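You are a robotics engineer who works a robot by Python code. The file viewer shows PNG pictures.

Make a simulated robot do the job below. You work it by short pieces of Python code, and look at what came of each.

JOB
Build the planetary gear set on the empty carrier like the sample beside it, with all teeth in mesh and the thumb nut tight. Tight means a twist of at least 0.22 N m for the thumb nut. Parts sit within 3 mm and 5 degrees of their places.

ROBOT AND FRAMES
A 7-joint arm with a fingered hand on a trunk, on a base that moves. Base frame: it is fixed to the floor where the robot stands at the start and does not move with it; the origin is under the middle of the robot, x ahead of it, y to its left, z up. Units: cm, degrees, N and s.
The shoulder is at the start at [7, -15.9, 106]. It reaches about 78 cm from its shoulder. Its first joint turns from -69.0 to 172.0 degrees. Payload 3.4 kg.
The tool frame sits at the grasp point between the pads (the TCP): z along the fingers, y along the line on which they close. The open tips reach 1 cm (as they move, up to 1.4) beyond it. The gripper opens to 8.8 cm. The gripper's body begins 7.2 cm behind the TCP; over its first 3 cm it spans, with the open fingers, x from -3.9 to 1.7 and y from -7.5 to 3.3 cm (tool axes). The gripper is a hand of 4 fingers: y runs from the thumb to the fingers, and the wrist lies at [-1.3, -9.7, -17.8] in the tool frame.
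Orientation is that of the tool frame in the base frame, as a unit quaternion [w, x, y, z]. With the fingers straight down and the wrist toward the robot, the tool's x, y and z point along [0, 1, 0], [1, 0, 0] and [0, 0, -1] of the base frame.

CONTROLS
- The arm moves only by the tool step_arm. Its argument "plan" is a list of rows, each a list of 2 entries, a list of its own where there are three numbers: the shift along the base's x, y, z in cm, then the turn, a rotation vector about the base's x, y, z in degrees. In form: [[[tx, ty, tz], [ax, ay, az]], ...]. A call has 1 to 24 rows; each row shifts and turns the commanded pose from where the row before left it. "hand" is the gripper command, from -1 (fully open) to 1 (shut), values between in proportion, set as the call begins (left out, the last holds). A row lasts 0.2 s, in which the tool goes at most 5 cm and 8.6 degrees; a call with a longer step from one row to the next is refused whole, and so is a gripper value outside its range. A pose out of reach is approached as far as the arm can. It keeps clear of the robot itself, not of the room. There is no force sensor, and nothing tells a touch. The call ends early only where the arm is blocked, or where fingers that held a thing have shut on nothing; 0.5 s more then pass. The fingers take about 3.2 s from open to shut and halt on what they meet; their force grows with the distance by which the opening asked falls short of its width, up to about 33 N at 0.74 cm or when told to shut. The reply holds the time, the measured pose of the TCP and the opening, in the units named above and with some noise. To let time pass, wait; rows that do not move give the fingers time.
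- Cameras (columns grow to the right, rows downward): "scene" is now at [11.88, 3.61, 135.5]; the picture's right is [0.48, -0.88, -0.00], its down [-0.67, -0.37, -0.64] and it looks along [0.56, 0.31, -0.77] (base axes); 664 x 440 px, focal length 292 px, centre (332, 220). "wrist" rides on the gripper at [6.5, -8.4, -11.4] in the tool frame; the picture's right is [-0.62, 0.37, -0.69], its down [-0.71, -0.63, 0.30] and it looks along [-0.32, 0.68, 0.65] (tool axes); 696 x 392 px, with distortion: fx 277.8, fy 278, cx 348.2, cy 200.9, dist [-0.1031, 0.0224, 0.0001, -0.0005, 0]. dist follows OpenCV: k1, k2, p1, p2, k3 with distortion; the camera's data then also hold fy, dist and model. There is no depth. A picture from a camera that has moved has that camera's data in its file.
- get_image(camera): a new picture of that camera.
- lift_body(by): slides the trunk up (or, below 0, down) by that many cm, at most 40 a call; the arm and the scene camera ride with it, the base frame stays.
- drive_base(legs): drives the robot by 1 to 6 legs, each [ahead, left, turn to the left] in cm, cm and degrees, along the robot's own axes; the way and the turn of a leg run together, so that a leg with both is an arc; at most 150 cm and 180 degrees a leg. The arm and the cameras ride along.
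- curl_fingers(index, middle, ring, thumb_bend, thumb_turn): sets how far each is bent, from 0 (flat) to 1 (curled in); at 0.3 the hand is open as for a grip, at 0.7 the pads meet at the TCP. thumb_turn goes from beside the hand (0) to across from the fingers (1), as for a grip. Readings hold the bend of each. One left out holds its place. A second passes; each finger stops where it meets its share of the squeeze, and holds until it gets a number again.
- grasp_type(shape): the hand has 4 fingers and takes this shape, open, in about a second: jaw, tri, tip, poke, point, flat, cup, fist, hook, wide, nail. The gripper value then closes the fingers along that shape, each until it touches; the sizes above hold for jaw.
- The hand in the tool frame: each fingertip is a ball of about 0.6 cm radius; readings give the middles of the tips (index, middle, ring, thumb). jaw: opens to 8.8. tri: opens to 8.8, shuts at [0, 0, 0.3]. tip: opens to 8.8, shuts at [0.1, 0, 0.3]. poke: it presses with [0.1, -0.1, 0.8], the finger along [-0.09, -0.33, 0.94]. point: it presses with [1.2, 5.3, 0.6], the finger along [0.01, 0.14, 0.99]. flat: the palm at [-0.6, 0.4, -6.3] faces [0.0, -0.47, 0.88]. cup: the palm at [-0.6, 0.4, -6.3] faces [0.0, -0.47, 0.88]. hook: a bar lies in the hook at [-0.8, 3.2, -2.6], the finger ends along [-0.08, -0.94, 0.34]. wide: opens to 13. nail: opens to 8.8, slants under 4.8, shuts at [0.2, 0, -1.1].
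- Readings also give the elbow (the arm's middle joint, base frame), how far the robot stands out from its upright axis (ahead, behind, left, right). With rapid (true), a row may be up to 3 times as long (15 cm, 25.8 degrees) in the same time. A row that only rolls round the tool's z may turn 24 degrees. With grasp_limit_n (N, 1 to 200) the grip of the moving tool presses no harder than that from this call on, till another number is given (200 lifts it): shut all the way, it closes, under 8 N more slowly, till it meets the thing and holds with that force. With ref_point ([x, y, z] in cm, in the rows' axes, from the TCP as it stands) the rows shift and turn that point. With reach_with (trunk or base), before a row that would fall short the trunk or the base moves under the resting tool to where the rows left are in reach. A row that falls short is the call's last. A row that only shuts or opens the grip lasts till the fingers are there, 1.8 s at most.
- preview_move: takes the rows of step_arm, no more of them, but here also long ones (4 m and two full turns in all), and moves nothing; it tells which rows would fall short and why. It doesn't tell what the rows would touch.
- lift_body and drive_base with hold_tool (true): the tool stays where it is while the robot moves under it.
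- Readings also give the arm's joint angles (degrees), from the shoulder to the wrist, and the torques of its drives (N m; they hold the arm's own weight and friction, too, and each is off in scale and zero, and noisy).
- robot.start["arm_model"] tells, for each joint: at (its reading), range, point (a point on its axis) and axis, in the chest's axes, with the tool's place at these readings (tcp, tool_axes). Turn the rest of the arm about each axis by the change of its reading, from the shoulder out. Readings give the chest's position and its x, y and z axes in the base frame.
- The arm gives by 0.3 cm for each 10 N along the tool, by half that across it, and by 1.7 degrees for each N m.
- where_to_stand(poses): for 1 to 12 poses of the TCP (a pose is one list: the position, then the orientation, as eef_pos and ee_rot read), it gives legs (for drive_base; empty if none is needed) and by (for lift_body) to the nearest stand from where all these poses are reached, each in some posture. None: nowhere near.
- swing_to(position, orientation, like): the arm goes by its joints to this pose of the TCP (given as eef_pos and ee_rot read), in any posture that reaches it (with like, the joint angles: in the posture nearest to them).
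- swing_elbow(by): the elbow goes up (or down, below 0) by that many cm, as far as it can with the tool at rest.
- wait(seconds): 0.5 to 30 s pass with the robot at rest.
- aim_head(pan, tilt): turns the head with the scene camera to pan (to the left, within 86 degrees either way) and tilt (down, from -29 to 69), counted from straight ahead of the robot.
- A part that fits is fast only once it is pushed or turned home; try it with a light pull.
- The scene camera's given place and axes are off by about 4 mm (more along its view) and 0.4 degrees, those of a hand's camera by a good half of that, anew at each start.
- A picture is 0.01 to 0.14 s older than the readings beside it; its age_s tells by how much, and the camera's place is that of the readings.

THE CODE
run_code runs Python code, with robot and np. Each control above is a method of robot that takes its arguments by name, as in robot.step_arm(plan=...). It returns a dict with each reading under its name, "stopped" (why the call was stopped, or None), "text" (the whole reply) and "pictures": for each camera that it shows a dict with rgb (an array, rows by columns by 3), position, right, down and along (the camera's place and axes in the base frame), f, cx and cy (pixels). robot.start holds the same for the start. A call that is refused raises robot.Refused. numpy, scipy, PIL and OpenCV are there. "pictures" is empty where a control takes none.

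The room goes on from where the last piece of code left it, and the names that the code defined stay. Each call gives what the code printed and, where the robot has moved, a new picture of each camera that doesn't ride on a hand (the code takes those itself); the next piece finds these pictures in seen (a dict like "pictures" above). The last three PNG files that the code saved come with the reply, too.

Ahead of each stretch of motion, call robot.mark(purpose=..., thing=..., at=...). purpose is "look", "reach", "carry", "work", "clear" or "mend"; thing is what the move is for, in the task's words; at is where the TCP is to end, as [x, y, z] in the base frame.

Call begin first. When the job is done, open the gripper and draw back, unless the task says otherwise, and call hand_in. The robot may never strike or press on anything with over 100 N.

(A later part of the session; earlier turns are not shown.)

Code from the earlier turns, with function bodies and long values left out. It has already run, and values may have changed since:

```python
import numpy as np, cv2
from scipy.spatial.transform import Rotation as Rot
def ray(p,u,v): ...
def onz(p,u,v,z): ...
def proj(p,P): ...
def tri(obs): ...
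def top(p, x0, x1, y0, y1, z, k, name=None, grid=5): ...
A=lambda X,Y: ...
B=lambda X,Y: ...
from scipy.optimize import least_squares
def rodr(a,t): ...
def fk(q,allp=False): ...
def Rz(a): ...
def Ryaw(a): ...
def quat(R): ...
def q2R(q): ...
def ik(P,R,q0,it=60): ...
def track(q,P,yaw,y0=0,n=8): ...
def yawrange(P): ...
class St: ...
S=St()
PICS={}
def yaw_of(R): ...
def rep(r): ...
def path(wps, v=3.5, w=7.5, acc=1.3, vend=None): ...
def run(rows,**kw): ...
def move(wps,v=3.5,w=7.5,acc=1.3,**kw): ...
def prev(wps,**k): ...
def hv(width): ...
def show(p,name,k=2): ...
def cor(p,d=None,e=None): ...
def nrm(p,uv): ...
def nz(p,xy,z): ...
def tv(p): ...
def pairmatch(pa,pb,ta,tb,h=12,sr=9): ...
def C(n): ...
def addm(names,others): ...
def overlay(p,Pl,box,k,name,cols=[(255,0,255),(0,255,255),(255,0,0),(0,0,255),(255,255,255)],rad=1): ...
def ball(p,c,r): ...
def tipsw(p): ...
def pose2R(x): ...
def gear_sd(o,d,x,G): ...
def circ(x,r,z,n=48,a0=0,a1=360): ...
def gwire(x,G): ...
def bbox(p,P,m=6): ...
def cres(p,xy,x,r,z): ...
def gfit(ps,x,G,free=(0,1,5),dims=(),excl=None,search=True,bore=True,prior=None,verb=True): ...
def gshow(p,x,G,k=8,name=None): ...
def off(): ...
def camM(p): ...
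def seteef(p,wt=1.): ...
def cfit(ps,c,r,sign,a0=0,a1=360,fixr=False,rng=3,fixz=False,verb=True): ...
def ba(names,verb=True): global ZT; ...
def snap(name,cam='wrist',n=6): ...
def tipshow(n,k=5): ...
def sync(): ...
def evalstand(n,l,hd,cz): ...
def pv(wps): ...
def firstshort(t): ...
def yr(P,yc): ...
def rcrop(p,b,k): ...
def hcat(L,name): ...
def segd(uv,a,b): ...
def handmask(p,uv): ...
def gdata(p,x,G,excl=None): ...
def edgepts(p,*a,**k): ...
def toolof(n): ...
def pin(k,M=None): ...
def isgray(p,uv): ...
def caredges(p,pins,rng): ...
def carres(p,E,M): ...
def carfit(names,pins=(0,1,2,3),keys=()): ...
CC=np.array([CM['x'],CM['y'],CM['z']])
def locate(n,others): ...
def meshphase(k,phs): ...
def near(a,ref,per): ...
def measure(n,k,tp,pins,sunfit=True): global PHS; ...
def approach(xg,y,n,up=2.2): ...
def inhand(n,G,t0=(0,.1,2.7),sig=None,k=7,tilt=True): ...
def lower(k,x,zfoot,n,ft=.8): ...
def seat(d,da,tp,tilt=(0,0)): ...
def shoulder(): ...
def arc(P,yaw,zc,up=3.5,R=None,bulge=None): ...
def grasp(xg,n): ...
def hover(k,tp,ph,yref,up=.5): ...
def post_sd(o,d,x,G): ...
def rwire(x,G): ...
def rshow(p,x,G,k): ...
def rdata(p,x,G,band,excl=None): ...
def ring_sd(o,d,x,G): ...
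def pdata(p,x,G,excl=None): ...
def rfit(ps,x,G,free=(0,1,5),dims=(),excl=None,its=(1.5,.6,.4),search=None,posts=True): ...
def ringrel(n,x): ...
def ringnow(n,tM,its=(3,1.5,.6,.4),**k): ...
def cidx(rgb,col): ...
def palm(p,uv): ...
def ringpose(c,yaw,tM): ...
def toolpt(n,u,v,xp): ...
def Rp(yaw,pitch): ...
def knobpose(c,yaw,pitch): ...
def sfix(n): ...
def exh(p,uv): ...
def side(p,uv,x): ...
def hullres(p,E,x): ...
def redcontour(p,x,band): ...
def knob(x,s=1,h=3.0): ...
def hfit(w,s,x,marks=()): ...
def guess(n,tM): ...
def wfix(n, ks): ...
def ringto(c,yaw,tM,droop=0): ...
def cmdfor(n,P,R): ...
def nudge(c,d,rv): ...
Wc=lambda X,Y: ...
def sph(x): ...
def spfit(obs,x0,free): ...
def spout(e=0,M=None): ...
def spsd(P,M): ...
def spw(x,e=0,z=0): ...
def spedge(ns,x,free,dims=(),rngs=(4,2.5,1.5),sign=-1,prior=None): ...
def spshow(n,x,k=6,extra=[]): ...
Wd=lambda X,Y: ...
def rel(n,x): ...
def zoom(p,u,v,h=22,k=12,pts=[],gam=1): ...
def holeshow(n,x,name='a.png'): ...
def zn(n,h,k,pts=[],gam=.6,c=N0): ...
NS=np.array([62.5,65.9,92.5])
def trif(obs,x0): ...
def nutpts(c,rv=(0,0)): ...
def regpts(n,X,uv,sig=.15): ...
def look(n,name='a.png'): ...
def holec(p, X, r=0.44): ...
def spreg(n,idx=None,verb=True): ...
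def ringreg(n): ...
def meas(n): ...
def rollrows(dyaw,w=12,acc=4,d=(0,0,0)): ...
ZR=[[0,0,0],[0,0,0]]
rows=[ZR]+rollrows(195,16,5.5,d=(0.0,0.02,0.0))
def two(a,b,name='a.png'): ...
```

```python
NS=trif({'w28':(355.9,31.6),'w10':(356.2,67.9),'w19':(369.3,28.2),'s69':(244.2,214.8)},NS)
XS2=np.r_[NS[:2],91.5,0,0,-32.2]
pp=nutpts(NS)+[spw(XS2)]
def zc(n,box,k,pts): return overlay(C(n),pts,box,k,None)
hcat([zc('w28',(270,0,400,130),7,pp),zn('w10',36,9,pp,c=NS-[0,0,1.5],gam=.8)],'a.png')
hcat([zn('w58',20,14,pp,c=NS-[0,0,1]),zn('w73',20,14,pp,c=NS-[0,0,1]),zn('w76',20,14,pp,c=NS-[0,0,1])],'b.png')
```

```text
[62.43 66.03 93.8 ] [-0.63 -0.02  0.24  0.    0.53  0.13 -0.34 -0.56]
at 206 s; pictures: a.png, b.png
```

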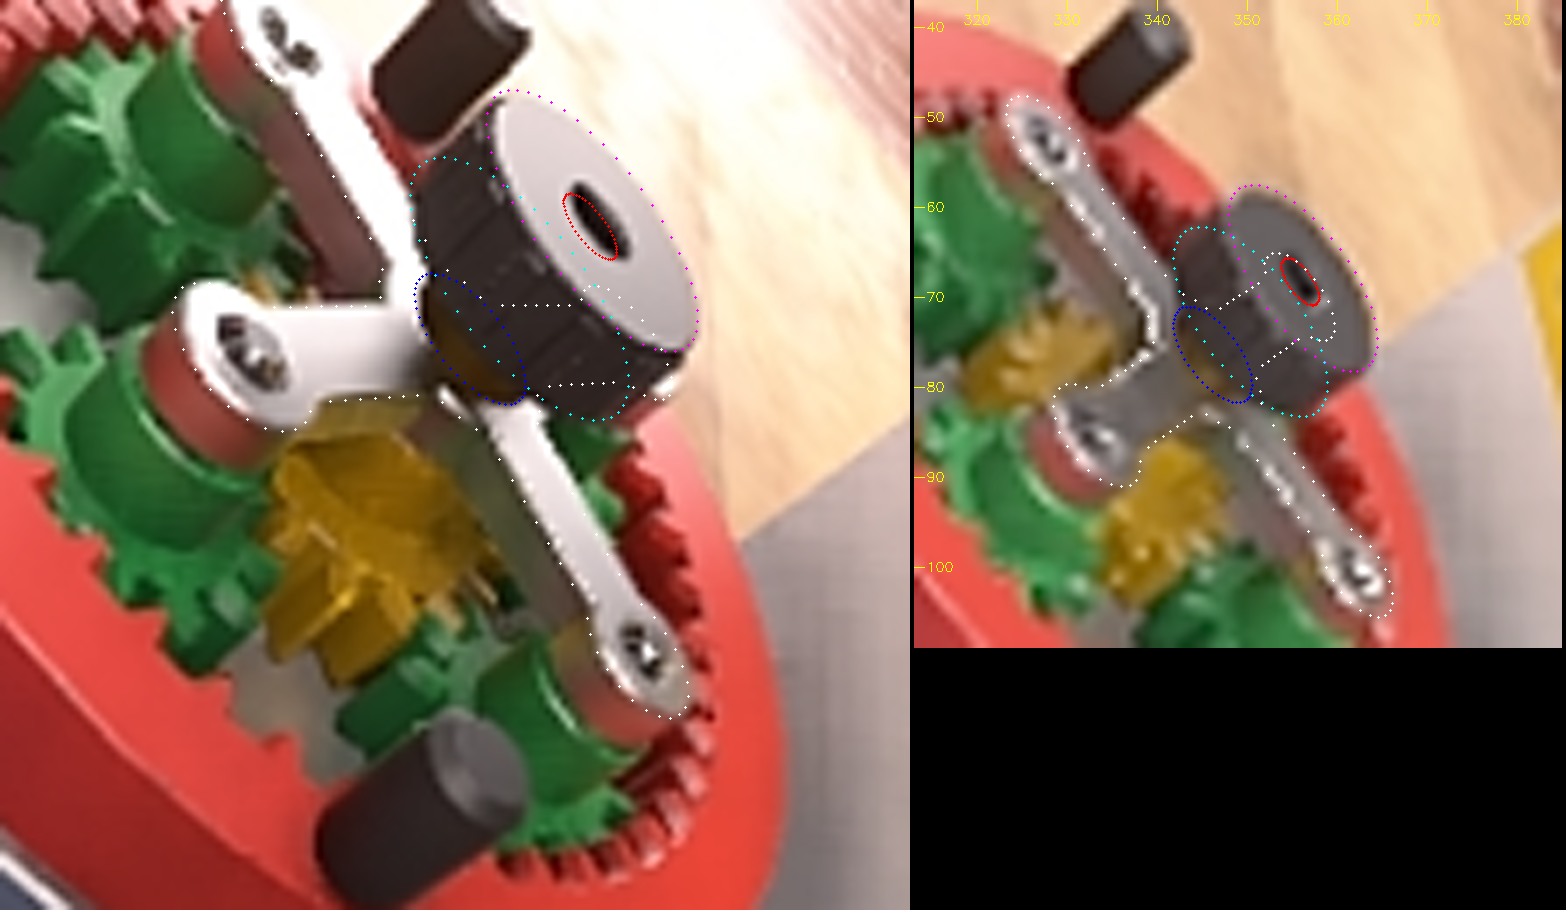

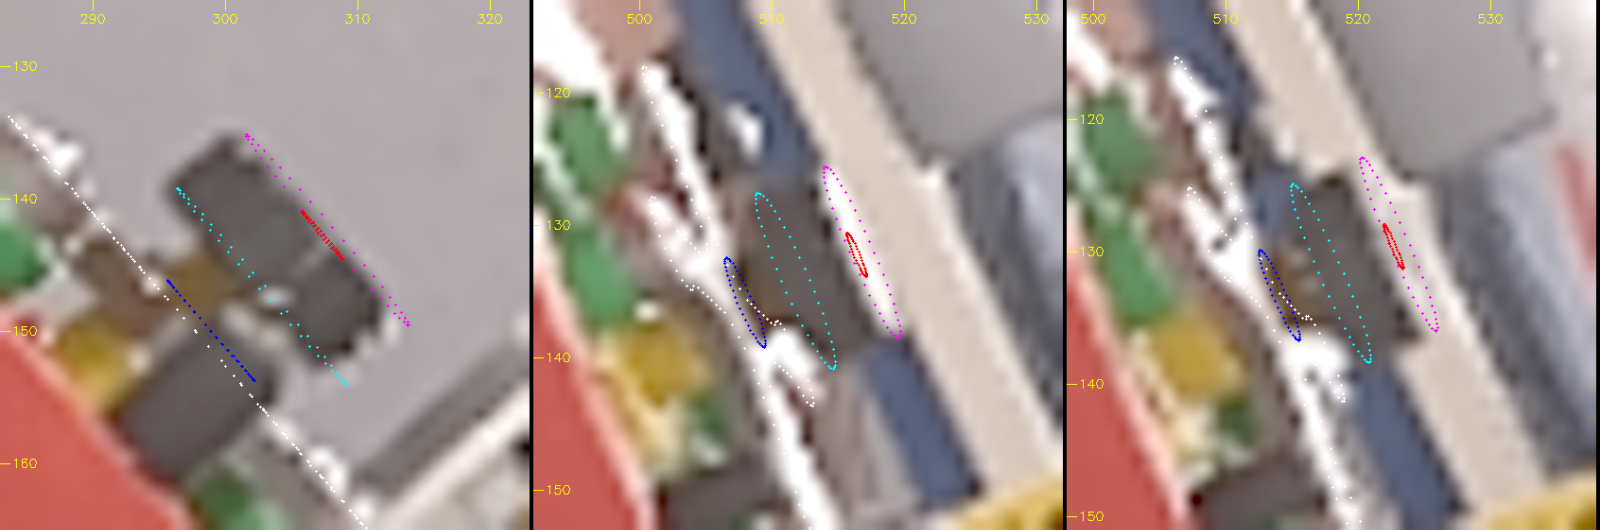

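```python
AM=robot.start['arm_model']
def fk(r):
    q=np.array(r['joint angles']);R=np.eye(3);t=np.zeros(3);A=[];Q=[];Rs=[]
    for i in range(7):
        a=R@np.array(AM['axis'][i]);p=R@np.array(AM['point'][i])+t;A.append(a);Q.append(p)
        D=Rot.from_rotvec(a*np.radians(q[i]-AM['at'][i])).as_matrix();R=D@R;t=D@(t-p)+p;Rs.append(R)
    Rc=np.array(r['chest axes']).T;pc=np.array(r['chest position'])
    return np.array(A)@Rc.T,np.array(Q)@Rc.T+pc,Rc@(R@np.array(AM['tcp'])+t)+pc,[Rc@x for x in Rs]
def JT(r):
    A,Q,T,_=fk(r);return np.hstack([np.cross(A,(T-Q)/100),A])
def greg(r):
    A,Q,T,Rs=fk(r);Y=np.zeros((7,21))
    for i in range(7):
        for j in range(i,7): Y[i,3*j:3*j+3]=np.cross([0,0,1],A[i])@Rs[j]
    return Y
print(fk(S.r)[2],S.r['eef_pos'])
RR={p['r']['time']:p['r'] for p in PICS.values() if 'joint torques' in p['r']};RR=[RR[k] for k in sorted(RR)]
Y=np.array([greg(r) for r in RR]);TT=np.array([r['joint torques'] for r in RR]);sg=np.array([.3,.3,.25,.25,.08,.08,.05])
def gm(v,Y): return (Y@v[:21])*(1+v[28:35])+v[21:28]
o=least_squares(lambda v:np.r_[((gm(v,Y)-TT)/sg).ravel(),v[:21]*.01,v[28:]/.04,v[21:28]/1],np.zeros(35),loss='soft_l1');GV=o.x
res=TT-gm(GV,Y);print(len(RR),'mad',1.48*np.median(abs(res),0),'off',GV[21:28],'scale',GV[28:])
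sg=1.48*np.median(abs(res),0)
def wrench(r,tau=None,verb=True):
    d=(np.array(r['joint torques'] if tau is None else tau)-gm(GV,greg(r)))/(1+GV[28:]);J=JT(r)/sg[:,None]
    w=np.linalg.lstsq(J,d/sg,rcond=None)[0]
    if verb:print('t',r['time'],'F',w[:3].round(1),'M',w[3:].round(2),'sd Mz %.2f'%np.sqrt(np.linalg.inv(J.T@J)[5,5]))
    return w
for r in RR[-14:]:wrench(r)
r=robot.preview_move(plan=[ZR]);print({k:v for k,v in r.items() if k!='pictures'})
```

```text
[51.24 37.78 93.65] [51.34, 37.84, 93.47]
83 mad [0.5  0.48 0.36 0.36 0.08 0.08 0.05] off [ 0.64  0.07 -0.61  0.21  0.    0.1  -0.16] scale [ 0.    0.02  0.03 -0.01 -0.02 -0.02 -0.  ]
t 172.5 F [0.6 0.  0.9] M [-0.12  0.1   0.09] sd Mz 0.21
t 173.2 F [ 1.   1.7 -1.3] M [-0.08  0.1   0.12] sd Mz 0.21
t 179.2 F [ 2.6 -0.7 -0.4] M [0.16 0.51 0.18] sd Mz 0.19
t 180.6 F [ 0.1 -0.1 -0.7] M [0.09 0.01 0.06] sd Mz 0.18
t 182.3 F [ 0.6  0.  -0.3] M [0.02 0.16 0.07] sd Mz 0.18
t 183.9 F [ 1.4 -0.2 -0.2] M [0.11 0.29 0.14] sd Mz 0.18
t 188.4 F [-1.8 -2.2  1. ] M [ 0.38 -0.35 -0.27] sd Mz 0.19
t 189.9 F [-1.3 -2.3  0.8] M [ 0.34 -0.19 -0.2 ] sd Mz 0.20
t 190.9 F [-1.6 -1.8 -0.6] M [ 0.4  -0.26 -0.18] sd Mz 0.20
t 191.6 F [-1.4 -1.1 -4.2] M [ 0.31 -0.16 -0.16] sd Mz 0.20
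t 195.6 F [ 1.4  3.  -1.4] M [-0.44  0.13 -0.35] sd Mz 0.23
t 200.4 F [-0.7  1.2 -0.9] M [-0.24 -0.09  0.06] sd Mz 0.17
t 201.8 F [-0.6 -1.1  0.2] M [ 0.2   0.06 -0.07] sd Mz 0.17
t 206.2 F [0.6 5.2 1.8] M [-0.56 -0.11 -0.4 ] sd Mz 0.23
{'stopped': None, 'text': 'every row is in reach\nfingertips at the last pose, as now bent (base frame): [[53.4, 38.4, 93.2], [53.3, 37.0, 93.2], [50.8, 35.9, 99.0], [49.4, 38.1, 93.3]]', 'every row is in reach': '', 'fingertips at the last pose, as now bent (base frame)': [[53.4, 38.4, 93.2], [53.3, 37.0, 93.2], [50.8, 35.9, 99.0], [49.4, 38.1, 93.3]]}
at 206 s; pictures: scene
```

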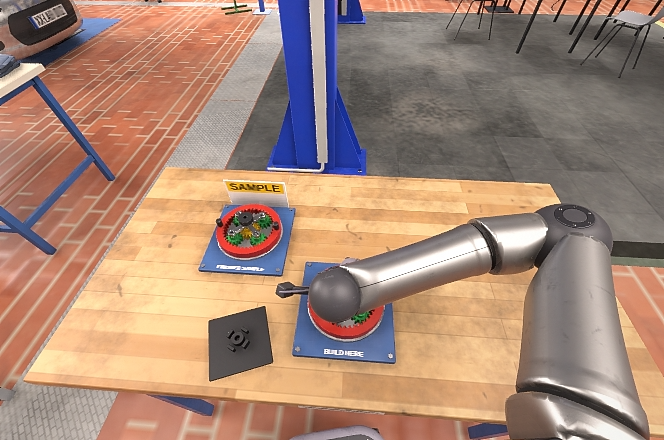

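```python
def wrench(r,tau=None,verb=True):
    d=(np.array(r['joint torques'] if tau is None else tau)-gm(GV,greg(r)))/(1+GV[28:]);J=np.vstack([JT(r)/sg[:,None],np.eye(6)[3:5]/.08])
    w=np.linalg.lstsq(J,np.r_[d/sg,0,0],rcond=None)[0]
    if verb:print('t',r['time'],'F',w[:3].round(1),'M',w[3:].round(2),'sd Mz %.2f'%np.sqrt(np.linalg.inv(J.T@J)[5,5]))
    return w
for r in RR[-8:]:wrench(r)
run([ZR]+rollrows(195,16,5.5,d=(0.0,-0.04,0.03)),hand=hv(4.8));wrench(S.r)
run([ZR],hand=hv(2.3),grasp_limit_n=14);wrench(S.r)
X=meas('w85')
run(rollrows(-195,12,4,d=(0.0,0.0,-0.1)));wrench(S.r)
X=meas('w86')
two('w85','w86')
```

```text
t 188.4 F [-0.1 -0.1  0.7] M [ 0.01 -0.01 -0.07] sd Mz 0.07
t 189.9 F [-0.3 -0.6  0.7] M [ 0.02  0.   -0.03] sd Mz 0.07
t 190.9 F [-0.3  0.2 -0.8] M [ 0.02 -0.    0.02] sd Mz 0.07
t 191.6 F [-0.6  0.4 -4.3] M [ 0.02  0.   -0.  ] sd Mz 0.07
t 195.6 F [ 1.1  0.7 -1.7] M [-0.02  0.02 -0.12] sd Mz 0.08
t 200.4 F [-0.5  0.1 -0.9] M [-0.03 -0.03 -0.05] sd Mz 0.07
t 201.8 F [-0.7 -0.2  0.3] M [0.02 0.02 0.01] sd Mz 0.07
t 206.2 F [1.1 2.3 2.1] M [-0.02  0.   -0.11] sd Mz 0.08
t 211.0 stop None pos [51.47, 37.88, 93.53] err [0.13 0.01 0.12] yaw -169.6 roterr [0.07 0.09 0.39] w 4.73
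   q [95.5, 37.2, 73.4, 96.3, -51.9, -89.2, -112.0] tau [11.78, -0.36, 4.63, 0.28, 0.38, -0.19, -0.07] elbow [54.38, 12.82, 118.11] chest z 116.64
   tips [[0.71, 3.01, 0.3], [-0.74, 3.04, 0.29], [-2.16, -0.67, -4.62], [0.01, -3.1, 0.17]]
t 211.0 F [-0.4 -0.4  0.2] M [-0.02 -0.02 -0.05] sd Mz 0.07
t 212.5 stop None pos [51.44, 37.91, 93.58] err [0.1  0.04 0.17] yaw -169.7 roterr [0.07 0.09 0.3 ] w 2.84
   q [95.5, 37.1, 73.4, 96.3, -51.9, -89.2, -111.8] tau [11.25, 0.12, 4.58, 0.4, 0.41, -0.26, -0.12] elbow [54.17, 13.04, 118.42] chest z 116.64
   tips [[0.75, 2.04, 0.31], [-0.67, 1.96, 0.31], [-2.06, -0.62, -5.21], [0.01, -1.97, 0.21]]
t 212.5 F [-0.7 -0.8 -0.2] M [ 0.01 -0.   -0.  ] sd Mz 0.07
spreg w85 [2, 3, 4] [ 0.06  0.02 -0.04  0.47  0.48  0.48] [38, 40, 40]
w85 TCP [51.5  37.93 93.54] TCP-cmd [0.16 0.05 0.13] hole px [338.24 248.94] in tool [-0.02  0.24 -0.3 ] on axis [51.39 37.83 93.99]
t 216.9 stop None pos [51.14, 37.72, 93.58] err [-0.2  -0.15  0.27] yaw -4.9 roterr [0.01 0.16 0.06] w 2.72
   q [96.1, 39.6, 72.5, 136.7, -125.8, -100.2, 127.6] tau [8.87, -0.71, 4.57, 0.07, -0.49, -0.02, -0.02] elbow [53.88, 11.9, 118.35] chest z 116.47
   tips [[0.75, 2.04, 0.31], [-0.76, 1.94, 0.36], [-2.14, -0.31, -5.53], [0.13, -2.09, 0.15]]
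t 216.9 F [ 0.3  1.6 -0.3] M [-0.02  0.   -0.11] sd Mz 0.08
spreg w86 [1, 2, 4] [ 0.14  0.03 -0.15  0.41  0.45  0.47] [40, 40, 40]
w86 TCP [51.28 37.75 93.43] TCP-cmd [-0.05 -0.12  0.12] hole px [338.07 249.1 ] in tool [-0.01  0.22 -0.3 ] on axis [51.38 37.83 93.91]
at 217 s; pictures: scene, a.png
```

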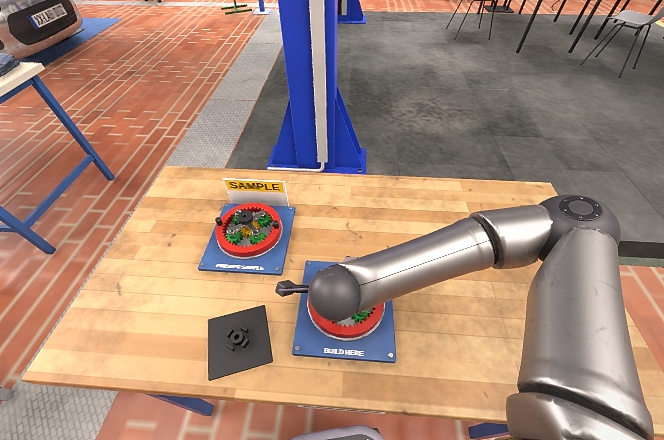

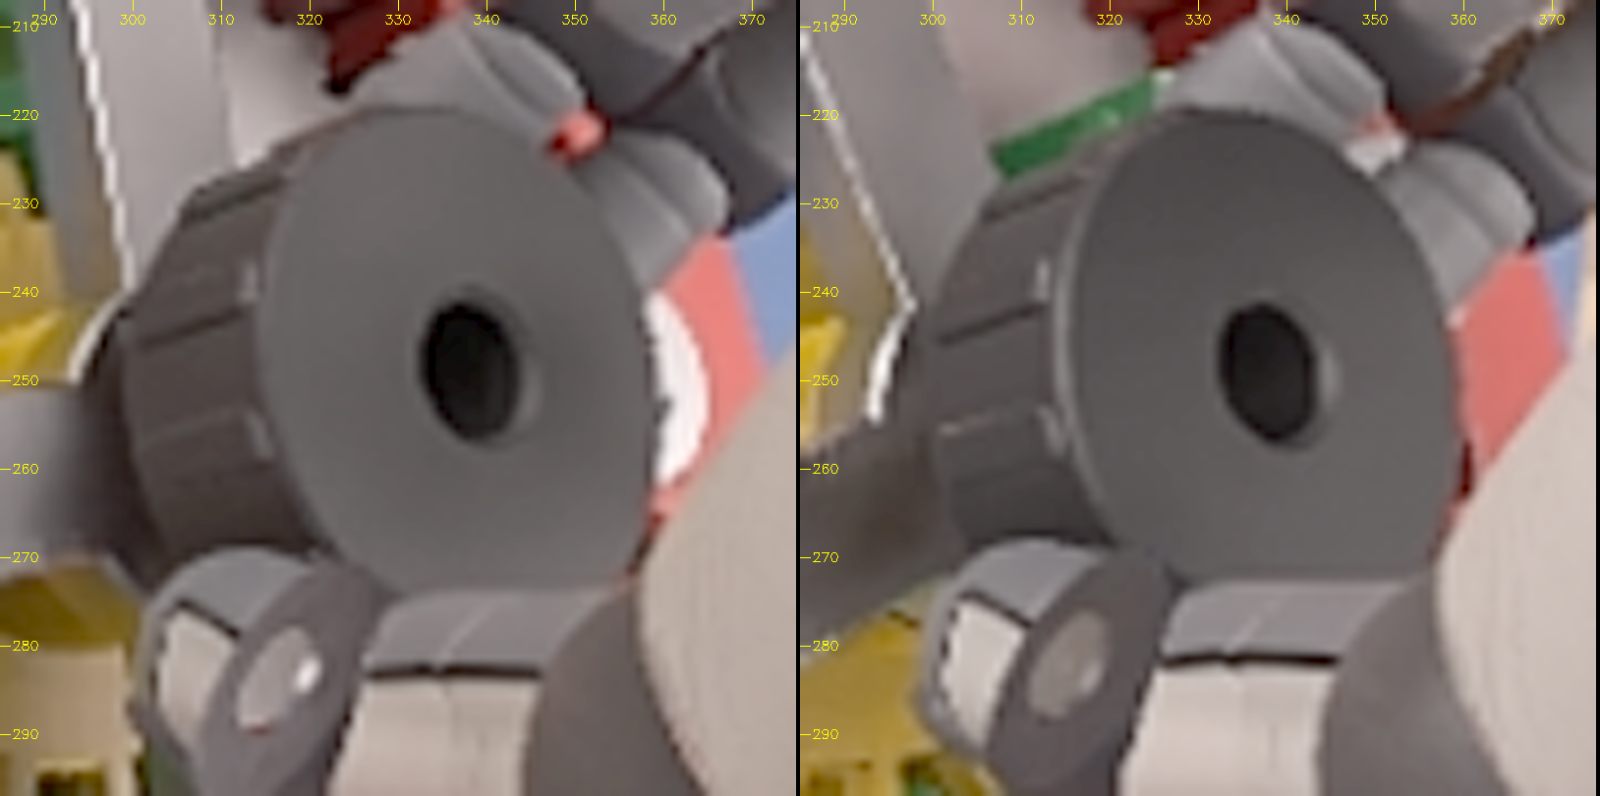

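```python
def stroke(a,b,F=14,ask=2.3,dz=-.07):
    run([ZR]+rollrows(195,16,5.5),hand=hv(4.8));wrench(S.r)
    run([ZR],hand=hv(ask),grasp_limit_n=F);wrench(S.r)
    meas(a)
    run(rollrows(-195,12,4,d=(0.0,0.0,dz)));wrench(S.r)
    meas(b);two(a,b)
stroke('w87','w88')
```

```text
t 221.6 stop None pos [51.32, 37.84, 93.44] err [-0.02 -0.03  0.13] yaw -169.8 roterr [0.4  0.12 0.23] w 4.7
   q [96.5, 37.3, 72.3, 96.6, -51.1, -88.4, -112.4] tau [11.97, 0.29, 4.87, 0.17, 0.27, -0.06, -0.17] elbow [54.31, 12.79, 118.51] chest z 116.49
   tips [[0.74, 2.84, 0.27], [-0.77, 2.95, 0.27], [-2.07, -0.62, -4.63], [-0.01, -3.05, 0.23]]
t 221.6 F [0.5 0.1 0.3] M [ 0.02 -0.01  0.01] sd Mz 0.07
t 222.9 stop None pos [51.34, 37.83, 93.46] err [ 0.   -0.04  0.15] yaw -169.8 roterr [0.48 0.04 0.23] w 2.72
   q [96.6, 37.4, 72.3, 96.7, -51.1, -88.3, -112.4] tau [11.74, -0.11, 4.93, 0.38, 0.51, -0.08, -0.15] elbow [54.41, 13.01, 118.38] chest z 116.5
   tips [[0.7, 2.03, 0.28], [-0.61, 1.95, 0.26], [-2.1, -0.58, -5.07], [-0.02, -1.99, 0.23]]
t 222.9 F [-0.7  0.2  0.5] M [ 0.01 -0.01 -0.01] sd Mz 0.07
spreg w87 [2, 3, 4] [0.17 0.03 0.02 0.47 0.48 0.48] [38, 40, 40]
w87 TCP [51.51 37.86 93.48] TCP-cmd [ 0.17 -0.01  0.17] hole px [338.97 250.03] in tool [-0.09  0.22 -0.3 ] on axis [51.4  37.85 93.92]
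t 227.2 stop None pos [51.21, 37.85, 93.42] err [-0.13 -0.02  0.18] yaw -4.9 roterr [-0.25 -0.07  0.06] w 2.67
   q [98.8, 38.5, 69.7, 136.5, -124.9, -98.4, 129.0] tau [8.86, -0.16, 4.16, -0.07, -0.5, -0.28, -0.03] elbow [54.07, 12.07, 119.04] chest z 116.63
   tips [[0.68, 1.87, 0.31], [-0.79, 2.03, 0.3], [-2.18, -0.43, -5.55], [0.1, -2.02, 0.19]]
t 227.2 F [ 1.2  0.6 -0.5] M [-0.01 -0.01 -0.11] sd Mz 0.08
spreg w88 [1, 2, 4] [ 0.13 -0.01 -0.1   0.41  0.44  0.45] [40, 39, 39]
w88 TCP [51.34 37.84 93.32] TCP-cmd [ 0.01 -0.03  0.08] hole px [339.19 250.42] in tool [-0.12  0.21 -0.3 ] on axis [51.39 37.85 93.84]
at 227 s; pictures: scene, a.png
```

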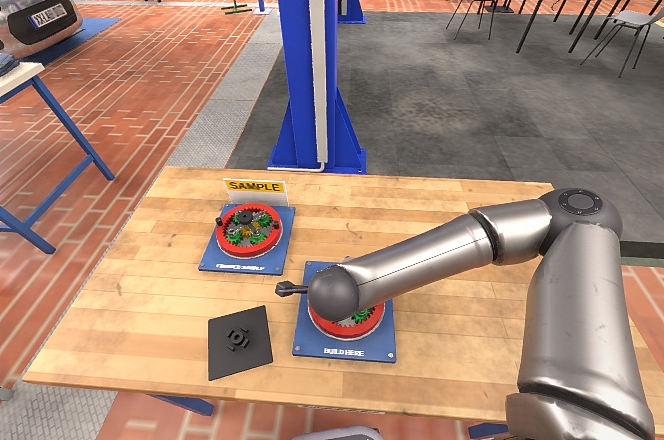

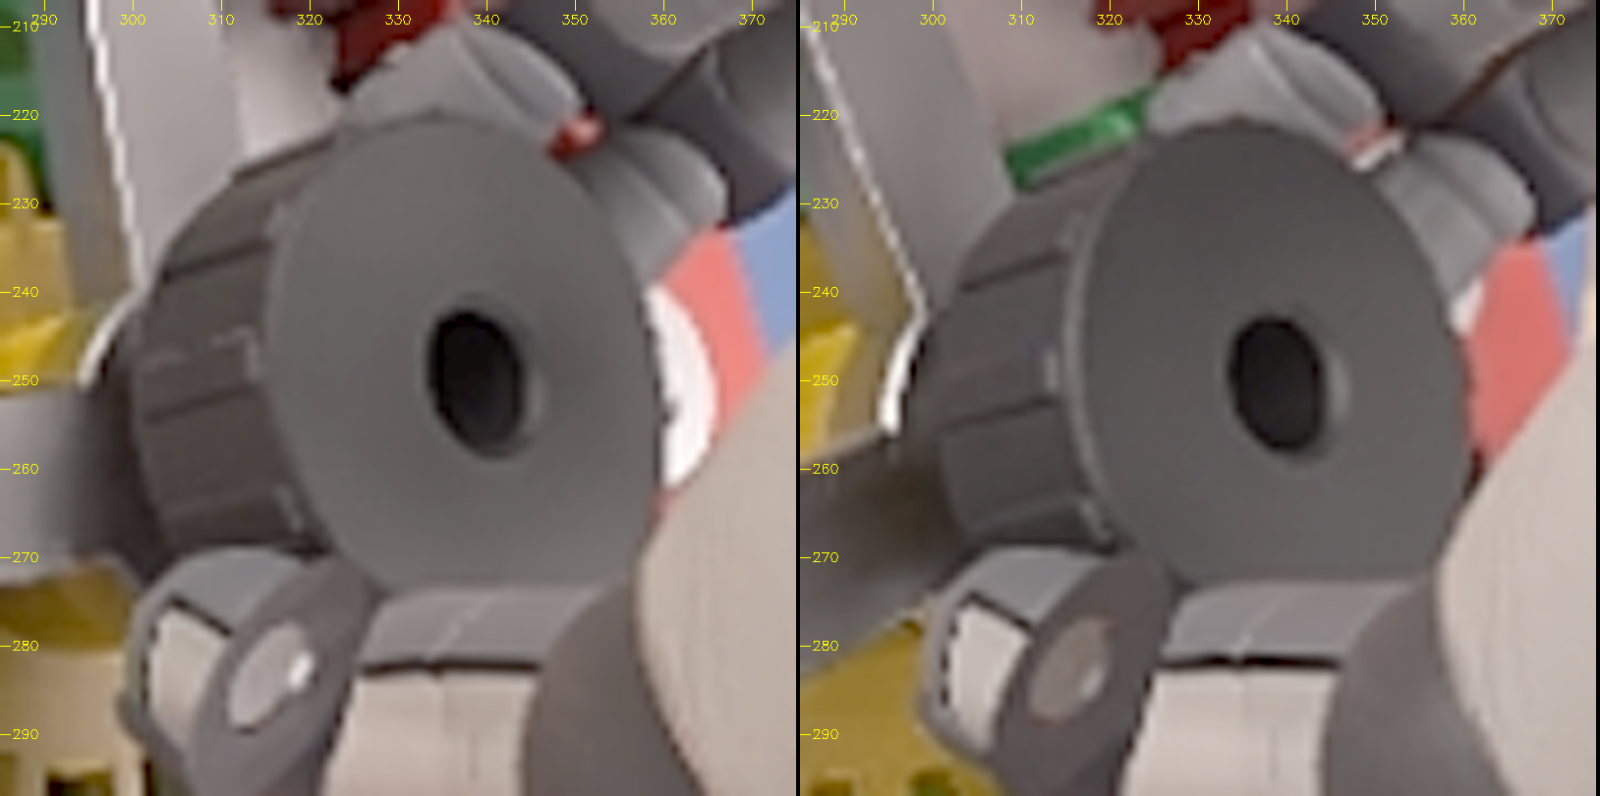

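```python
from scipy.ndimage import map_coordinates,gaussian_filter1d
def nutc(n):
    P,R=toolof(n);v=cfit([C(n)],P+R@[-.05,0.2,-.3],.45,1,rng=4,fixz=True,verb=False)
    o=C(n)['position'];d=v[:3]-o;t=(CC[:2]-o[:2])@d[:2]/(d[:2]@d[:2]);return o+t*d
def ribs(n):
    p=C(n);c=nutc(n);d=p['position']-c;a0=np.degrees(np.arctan2(d[1],d[0]));A=a0+np.arange(-48,20,.5);g=p['rgb'].astype(float).mean(2)
    I=np.mean([map_coordinates(g,(proj(p,c+np.stack([1.72*np.cos(np.radians(A)),1.72*np.sin(np.radians(A)),np.full(len(A),z)],1))-.5).T[::-1],order=1) for z in np.arange(-.95,-.3,.08)],0)
    I=gaussian_filter1d(I,2)-gaussian_filter1d(I,8);ph=np.arange(0,30,.25)
    s=[np.average(I,weights=np.exp(-(((A-f+15)%30-15)/1.2)**2)) for f in ph];f=ph[np.argmin(s)];y=yaw_of(toolof(n)[1])
    return f,(f-y)%30,c[2]
for n in('w80','w81','w82','w83','w84','w85','w86','w87','w88'):print(n,np.round(ribs(n),2))
run([ZR]+rollrows(195,16,5.5),hand=hv(4.8));wrench(S.r)
run([ZR],hand=hv(2.3),grasp_limit_n=14);wrench(S.r)
meas('w89');r0=ribs('w89');print(r0)
for i,n in enumerate(('w90','w91')):
    run(rollrows(-97.5,12,5,d=(0.0,0.0,-.035)));w=wrench(S.r);meas(n);r1=ribs(n);lag=(r1[1]-r0[1]+5)%30-5;print(r1,'lag',lag)
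    if lag>6 or w[5]<-.27:break
two('w89',n)
```

```text
w80 [21.25 26.19 94.16]
w81 [21.   25.78 94.05]
w82 [21.5  11.36 94.07]
w83 [21.   11.02 94.05]
w84 [10.5  15.12 93.97]
w85 [ 9.75 29.45 93.99]
w86 [23.25 28.19 93.91]
w87 [23.25 13.02 93.92]
w88 [ 9.   13.94 93.84]
t 231.8 stop None pos [51.37, 37.93, 93.46] err [0.03 0.06 0.22] yaw -170.0 roterr [ 0.06  0.25 -0.02] w 4.81
   q [98.1, 36.6, 70.2, 96.4, -49.7, -87.7, -112.9] tau [11.83, -0.63, 4.55, -0.26, 0.29, -0.23, -0.2] elbow [54.31, 12.99, 118.56] chest z 116.23
   tips [[0.69, 2.94, 0.43], [-0.82, 3.04, 0.23], [-2.05, -0.61, -4.63], [-0.09, -3.03, 0.29]]
t 231.8 F [ 0.3 -0.2  0.2] M [-0.01 -0.    0.09] sd Mz 0.07
t 233.0 stop None pos [51.21, 37.94, 93.34] err [-0.13  0.07  0.1 ] yaw -170.0 roterr [-0.03  0.32 -0.02] w 2.67
   q [98.1, 36.6, 70.1, 96.4, -49.7, -87.6, -112.8] tau [11.39, 0.17, 4.73, 0.39, 0.48, -0.2, -0.1] elbow [54.31, 12.99, 118.56] chest z 116.23
   tips [[0.69, 1.95, 0.35], [-0.79, 1.93, 0.28], [-2.12, -0.65, -5.11], [-0.01, -2.03, 0.25]]
t 233.0 F [-0.8 -0.5  0.2] M [ 0.02 -0.01 -0.04] sd Mz 0.07
spreg w89 [2, 3, 4] [ 0.25 -0.02 -0.03  0.47  0.48  0.48] [38, 40, 40]
w89 TCP [51.46 37.92 93.31] TCP-cmd [0.12 0.05 0.07] hole px [338.99 249.38] in tool [-0.08  0.25 -0.3 ] on axis [51.4  37.84 93.85]
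(np.float64(9.25), np.float64(29.27191544141192), np.float64(93.84504879010882))
t 235.7 stop None pos [51.46, 37.78, 93.43] err [ 0.12 -0.09  0.23] yaw 92.5 roterr [ 0.23 -0.22  0.02] w 2.8
   q [115.4, 61.9, 50.7, 129.7, -87.7, -32.8, -6.4] tau [9.07, -2.05, 5.34, 1.0, 0.23, 1.08, -0.01] elbow [49.65, 0.96, 121.21] chest z 116.46
   tips [[0.71, 1.83, 0.28], [-0.76, 1.91, 0.41], [-2.15, -0.43, -5.51], [0.09, -2.03, 0.23]]
t 235.7 F [-1.3  1.9  2.6] M [ 0.01 -0.01 -0.08] sd Mz 0.09
spreg w90 [1, 3, 4] [-0.01 -0.03 -0.05  0.46  0.43  0.46] [40, 39, 40]
w90 TCP [51.45 37.75 93.38] TCP-cmd [ 0.11 -0.12  0.17] hole px [338.44 249.41] in tool [-0.05  0.23 -0.3 ] on axis [51.41 37.87 93.82]
(np.float64(15.0), np.float64(12.479392306992821), np.float64(93.8162158051742)) lag 13.207476865580901
at 236 s; pictures: scene, a.png
```

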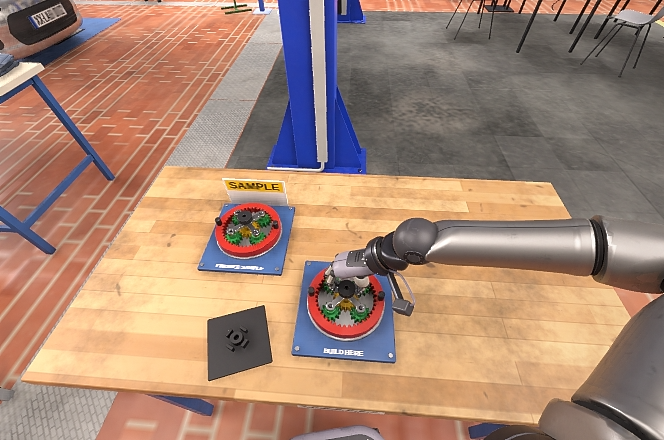

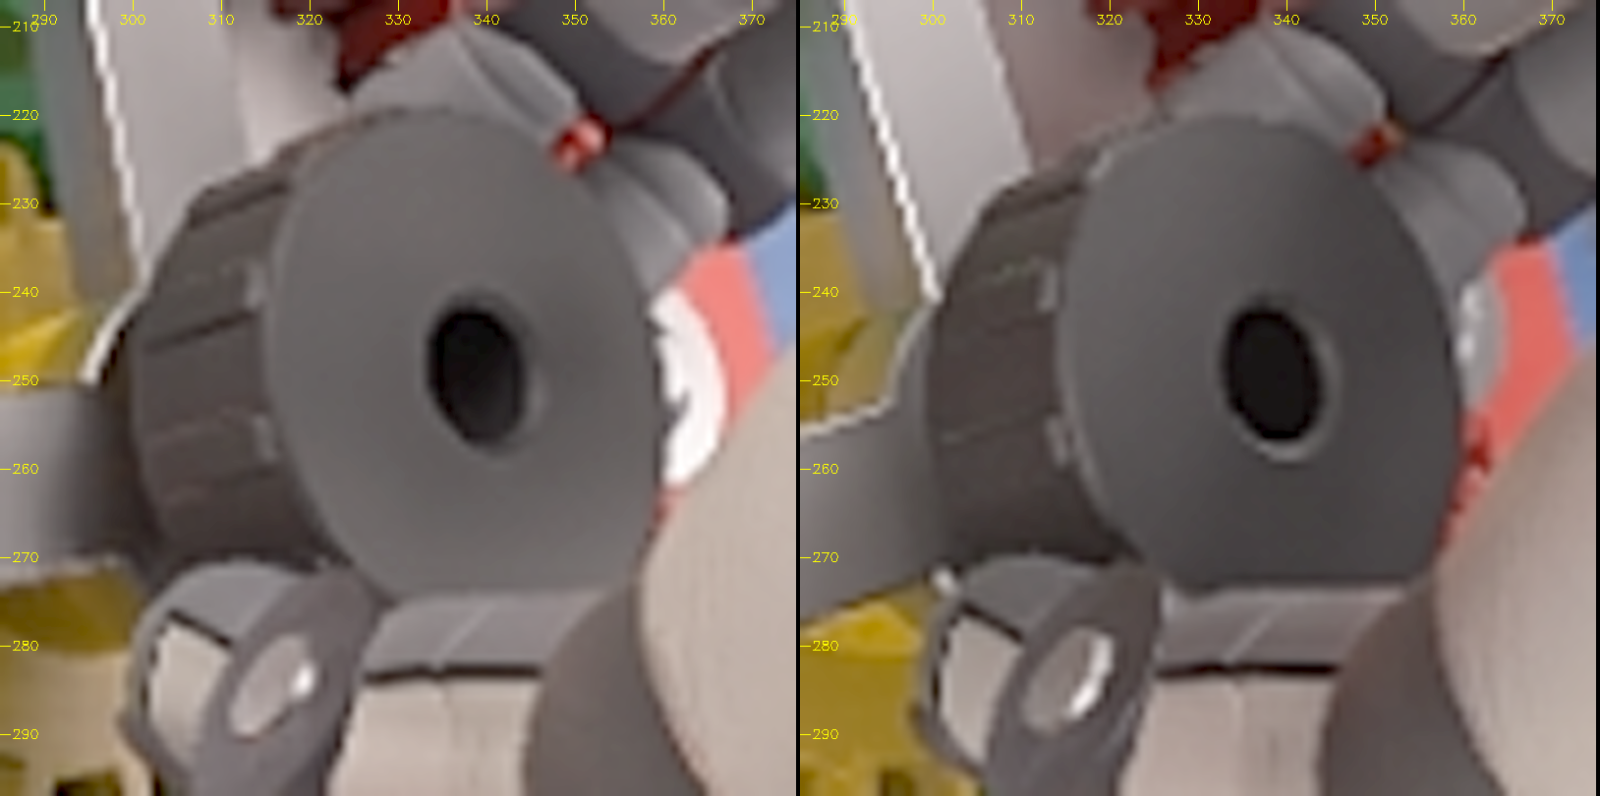

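```python
def ribs(n):
    p=C(n);c=nutc(n);d=p['position']-c;a0=np.degrees(np.arctan2(d[1],d[0]));A=a0+np.arange(-48,20,.5);g=p['rgb'].astype(float).mean(2)
    I=np.mean([map_coordinates(g,(proj(p,c+np.stack([1.75*np.cos(np.radians(A)),1.75*np.sin(np.radians(A)),np.full(len(A),z)],1))-.5).T[::-1],order=1) for z in np.arange(-.16,0,.04)],0)
    I=gaussian_filter1d(I,2)-gaussian_filter1d(I,24);f=np.degrees(np.angle((I*np.hanning(len(A))**.5*np.exp(12j*np.radians(A))).sum()))/12%30;y=yaw_of(toolof(n)[1])
    return np.round([f,(f-y)%30,c[2]],2)
for n in('w80','w81','w82','w83','w84','w85','w86','w87','w88','w89','w90'):print(n,ribs(n))
run(rollrows(-97.5,12,5,d=(0.0,0.0,-.035)));w=wrench(S.r);meas('w91');print(ribs('w91'))
two('w89','w91')
```

```text
w80 [14.16 19.1  94.16]
w81 [13.49 18.27 94.05]
w82 [13.97  3.83 94.07]
w83 [13.78  3.8  94.05]
w84 [ 1.91  6.53 93.97]
w85 [ 1.74 21.44 93.99]
w86 [16.11 21.05 93.91]
w87 [14.42  4.19 93.92]
w88 [ 1.32  6.27 93.84]
w89 [ 1.04 21.06 93.85]
w90 [26.01 23.49 93.82]
t 238.3 stop None pos [51.29, 37.83, 93.26] err [-0.05 -0.04  0.09] yaw -4.8 roterr [0.08 0.08 0.22] w 2.64
   q [101.6, 38.3, 67.7, 136.9, -123.7, -96.5, 130.0] tau [9.64, -0.67, 5.26, -0.43, -0.74, -0.25, -0.01] elbow [54.18, 12.31, 119.84] chest z 116.19
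   tips [[0.77, 2.03, 0.37], [-0.83, 1.94, 0.26], [-2.15, -0.43, -5.51], [0.01, -2.05, 0.22]]
t 238.3 F [0.9 1.5 2.2] M [-0.02  0.01 -0.1 ] sd Mz 0.08
spreg w91 [1, 2, 4] [ 0.04 -0.05 -0.04  0.41  0.43  0.47] [38, 40, 40]
w91 TCP [51.33 37.78 93.22] TCP-cmd [-0.01 -0.09  0.05] hole px [338.99 249.46] in tool [-0.08  0.25 -0.3 ] on axis [51.39 37.85 93.77]
[17.61 22.39 93.77]
at 238 s; pictures: scene, a.png
```

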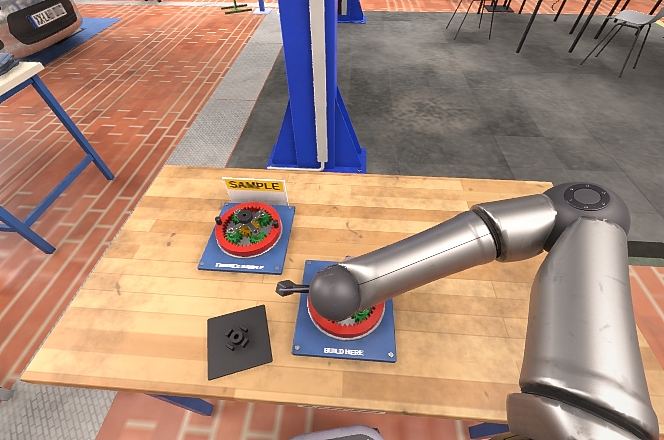

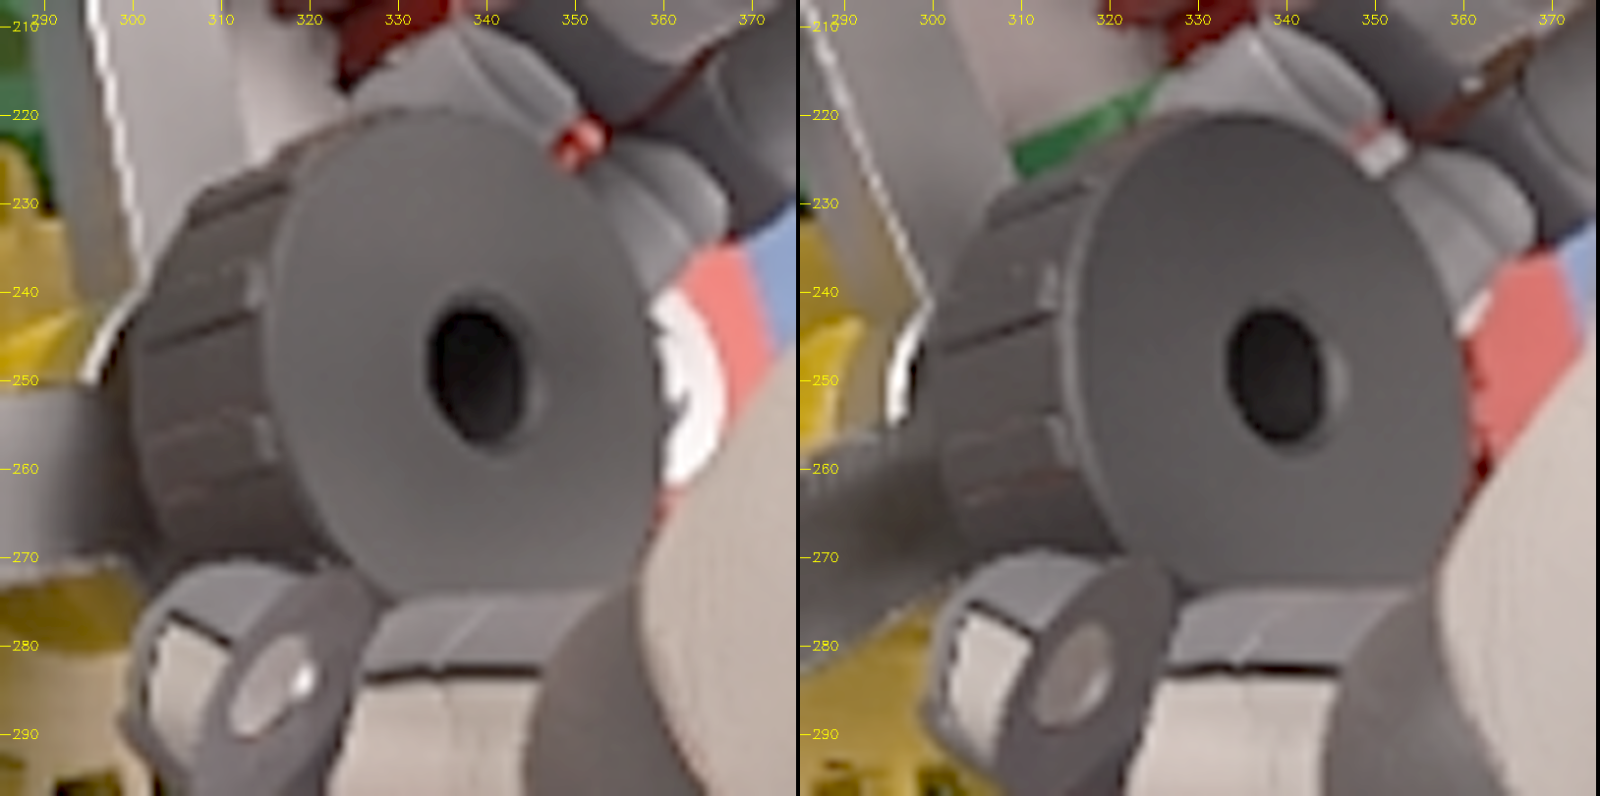

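```python
run([ZR]+rollrows(195,16,5.5),hand=hv(4.8));wrench(S.r)
run([ZR],hand=hv(2.3),grasp_limit_n=14);wrench(S.r)
meas('w92');r0=ribs('w92');print(r0)
for i,n in enumerate(('w93','w94','w95')):
    run(rollrows(-65,12,6,d=(0.0,0.0,-.022)));w=wrench(S.r);meas(n);r1=ribs(n);lag=(r1[1]-r0[1]+5)%30-5;print(r1,'lag',lag)
    if lag>5 or w[5]<-.25:break
two('w92',n)
```

```text
t 242.8 stop None pos [51.34, 37.88, 93.29] err [0.   0.01 0.12] yaw -169.9 roterr [0.47 0.2  0.14] w 4.72
   q [98.9, 36.7, 68.8, 96.7, -49.2, -86.5, -113.8] tau [11.98, -1.06, 4.61, -0.36, 0.28, -0.21, -0.2] elbow [53.98, 13.2, 119.07] chest z 116.55
   tips [[0.69, 3.0, 0.28], [-0.8, 2.99, 0.37], [-2.09, -0.61, -4.69], [-0.01, -3.06, 0.18]]
t 242.8 F [ 0.3 -0.   0.4] M [-0.03 -0.01  0.1 ] sd Mz 0.07
t 244.3 stop None pos [51.48, 37.83, 93.38] err [ 0.14 -0.04  0.21] yaw -170.0 roterr [ 0.32  0.03 -0.02] w 2.76
   q [99.0, 36.7, 68.7, 96.7, -49.2, -86.5, -113.7] tau [11.54, -0.02, 4.9, -0.17, 0.52, -0.15, -0.15] elbow [53.98, 13.2, 119.07] chest z 116.55
   tips [[0.72, 1.89, 0.3], [-0.88, 1.89, 0.3], [-2.11, -0.68, -5.23], [-0.04, -1.98, 0.21]]
t 244.3 F [-0.4 -0.1  0.8] M [ 0.02  0.02 -0.02] sd Mz 0.07
spreg w92 [2, 3, 4] [ 0.01  0.04 -0.09  0.47  0.48  0.47] [36, 40, 40]
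w92 TCP [51.49 37.87 93.29] TCP-cmd [ 0.15 -0.    0.12] hole px [339.51 250.05] in tool [-0.13  0.25 -0.3 ] on axis [51.4  37.85 93.79]
[16.77  6.79 93.79]
t 246.3 stop None pos [51.48, 37.8, 93.36] err [ 0.14 -0.07  0.21] yaw 125.0 roterr [ 0.29 -0.15  0.02] w 2.75
   q [106.4, 56.9, 60.4, 116.7, -55.8, -48.0, -60.3] tau [9.95, -1.05, 5.12, 0.74, 0.47, 0.42, -0.07] elbow [51.41, 3.72, 120.22] chest z 116.63
   tips [[0.75, 1.9, 0.33], [-0.72, 2.01, 0.24], [-2.07, -0.26, -5.55], [-0.04, -1.98, 0.21]]
t 246.3 F [-0.7  0.5  1.4] M [ 0.01 -0.02 -0.08] sd Mz 0.08
spreg w93 [1, 3, 4] [-0.03 -0.06 -0.05  0.47  0.46  0.48] [37, 40, 40]
w93 TCP [51.45 37.74 93.31] TCP-cmd [ 0.11 -0.13  0.16] hole px [340.25 249.37] in tool [-0.15  0.32 -0.3 ] on axis [51.38 37.87 93.83]
[16.66 11.64 93.83] lag 4.850000000000001
t 248.2 stop None pos [51.34, 37.73, 93.21] err [ 0.   -0.14  0.08] yaw 60.2 roterr [0.03 0.11 0.2 ] w 2.75
   q [115.8, 60.3, 50.0, 139.8, -128.6, -45.0, 59.7] tau [7.84, -2.59, 5.48, 0.41, -0.27, 0.74, 0.01] elbow [49.92, 1.5, 121.36] chest z 116.4
   tips [[0.74, 1.85, 0.3], [-0.72, 2.01, 0.24], [-2.07, -0.26, -5.55], [-0.04, -1.98, 0.21]]
t 248.2 F [-0.7  2.4  1.8] M [-0.02  0.01 -0.1 ] sd Mz 0.08
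spreg w94 [1, 4] [0.   0.05 0.09 0.42 0.42] [37, 40]
w94 TCP [51.34 37.78 93.3 ] TCP-cmd [ 0.   -0.09  0.18] hole px [339.49 250.24] in tool [-0.13  0.24 -0.3 ] on axis [51.41 37.85 93.78]
[10.63 10.42 93.78] lag 3.629999999999999
t 250.2 stop None pos [51.35, 37.74, 93.2] err [ 0.01 -0.13  0.1 ] yaw -4.6 roterr [0.01 0.16 0.38] w 2.71
   q [102.7, 37.4, 65.5, 136.5, -123.8, -95.1, 130.8] tau [9.55, -0.46, 5.09, -0.41, -0.67, -0.37, 0.0] elbow [53.84, 12.78, 120.74] chest z 116.67
   tips [[0.74, 1.85, 0.3], [-0.65, 1.86, 0.36], [-2.07, -0.26, -5.55], [-0.04, -1.98, 0.21]]
t 250.2 F [0.9 1.  2.2] M [-0.02  0.   -0.14] sd Mz 0.08
spreg w95 [1, 2, 4] [ 0.    0.04 -0.01  0.42  0.44  0.47] [39, 40, 40]
w95 TCP [51.35 37.78 93.19] TCP-cmd [ 0.01 -0.09  0.08] hole px [338.59 250.19] in tool [-0.08  0.19 -0.3 ] on axis [51.38 37.84 93.71]
[ 3.57  8.19 93.71] lag 1.3999999999999995
at 250 s; pictures: scene, a.png
```

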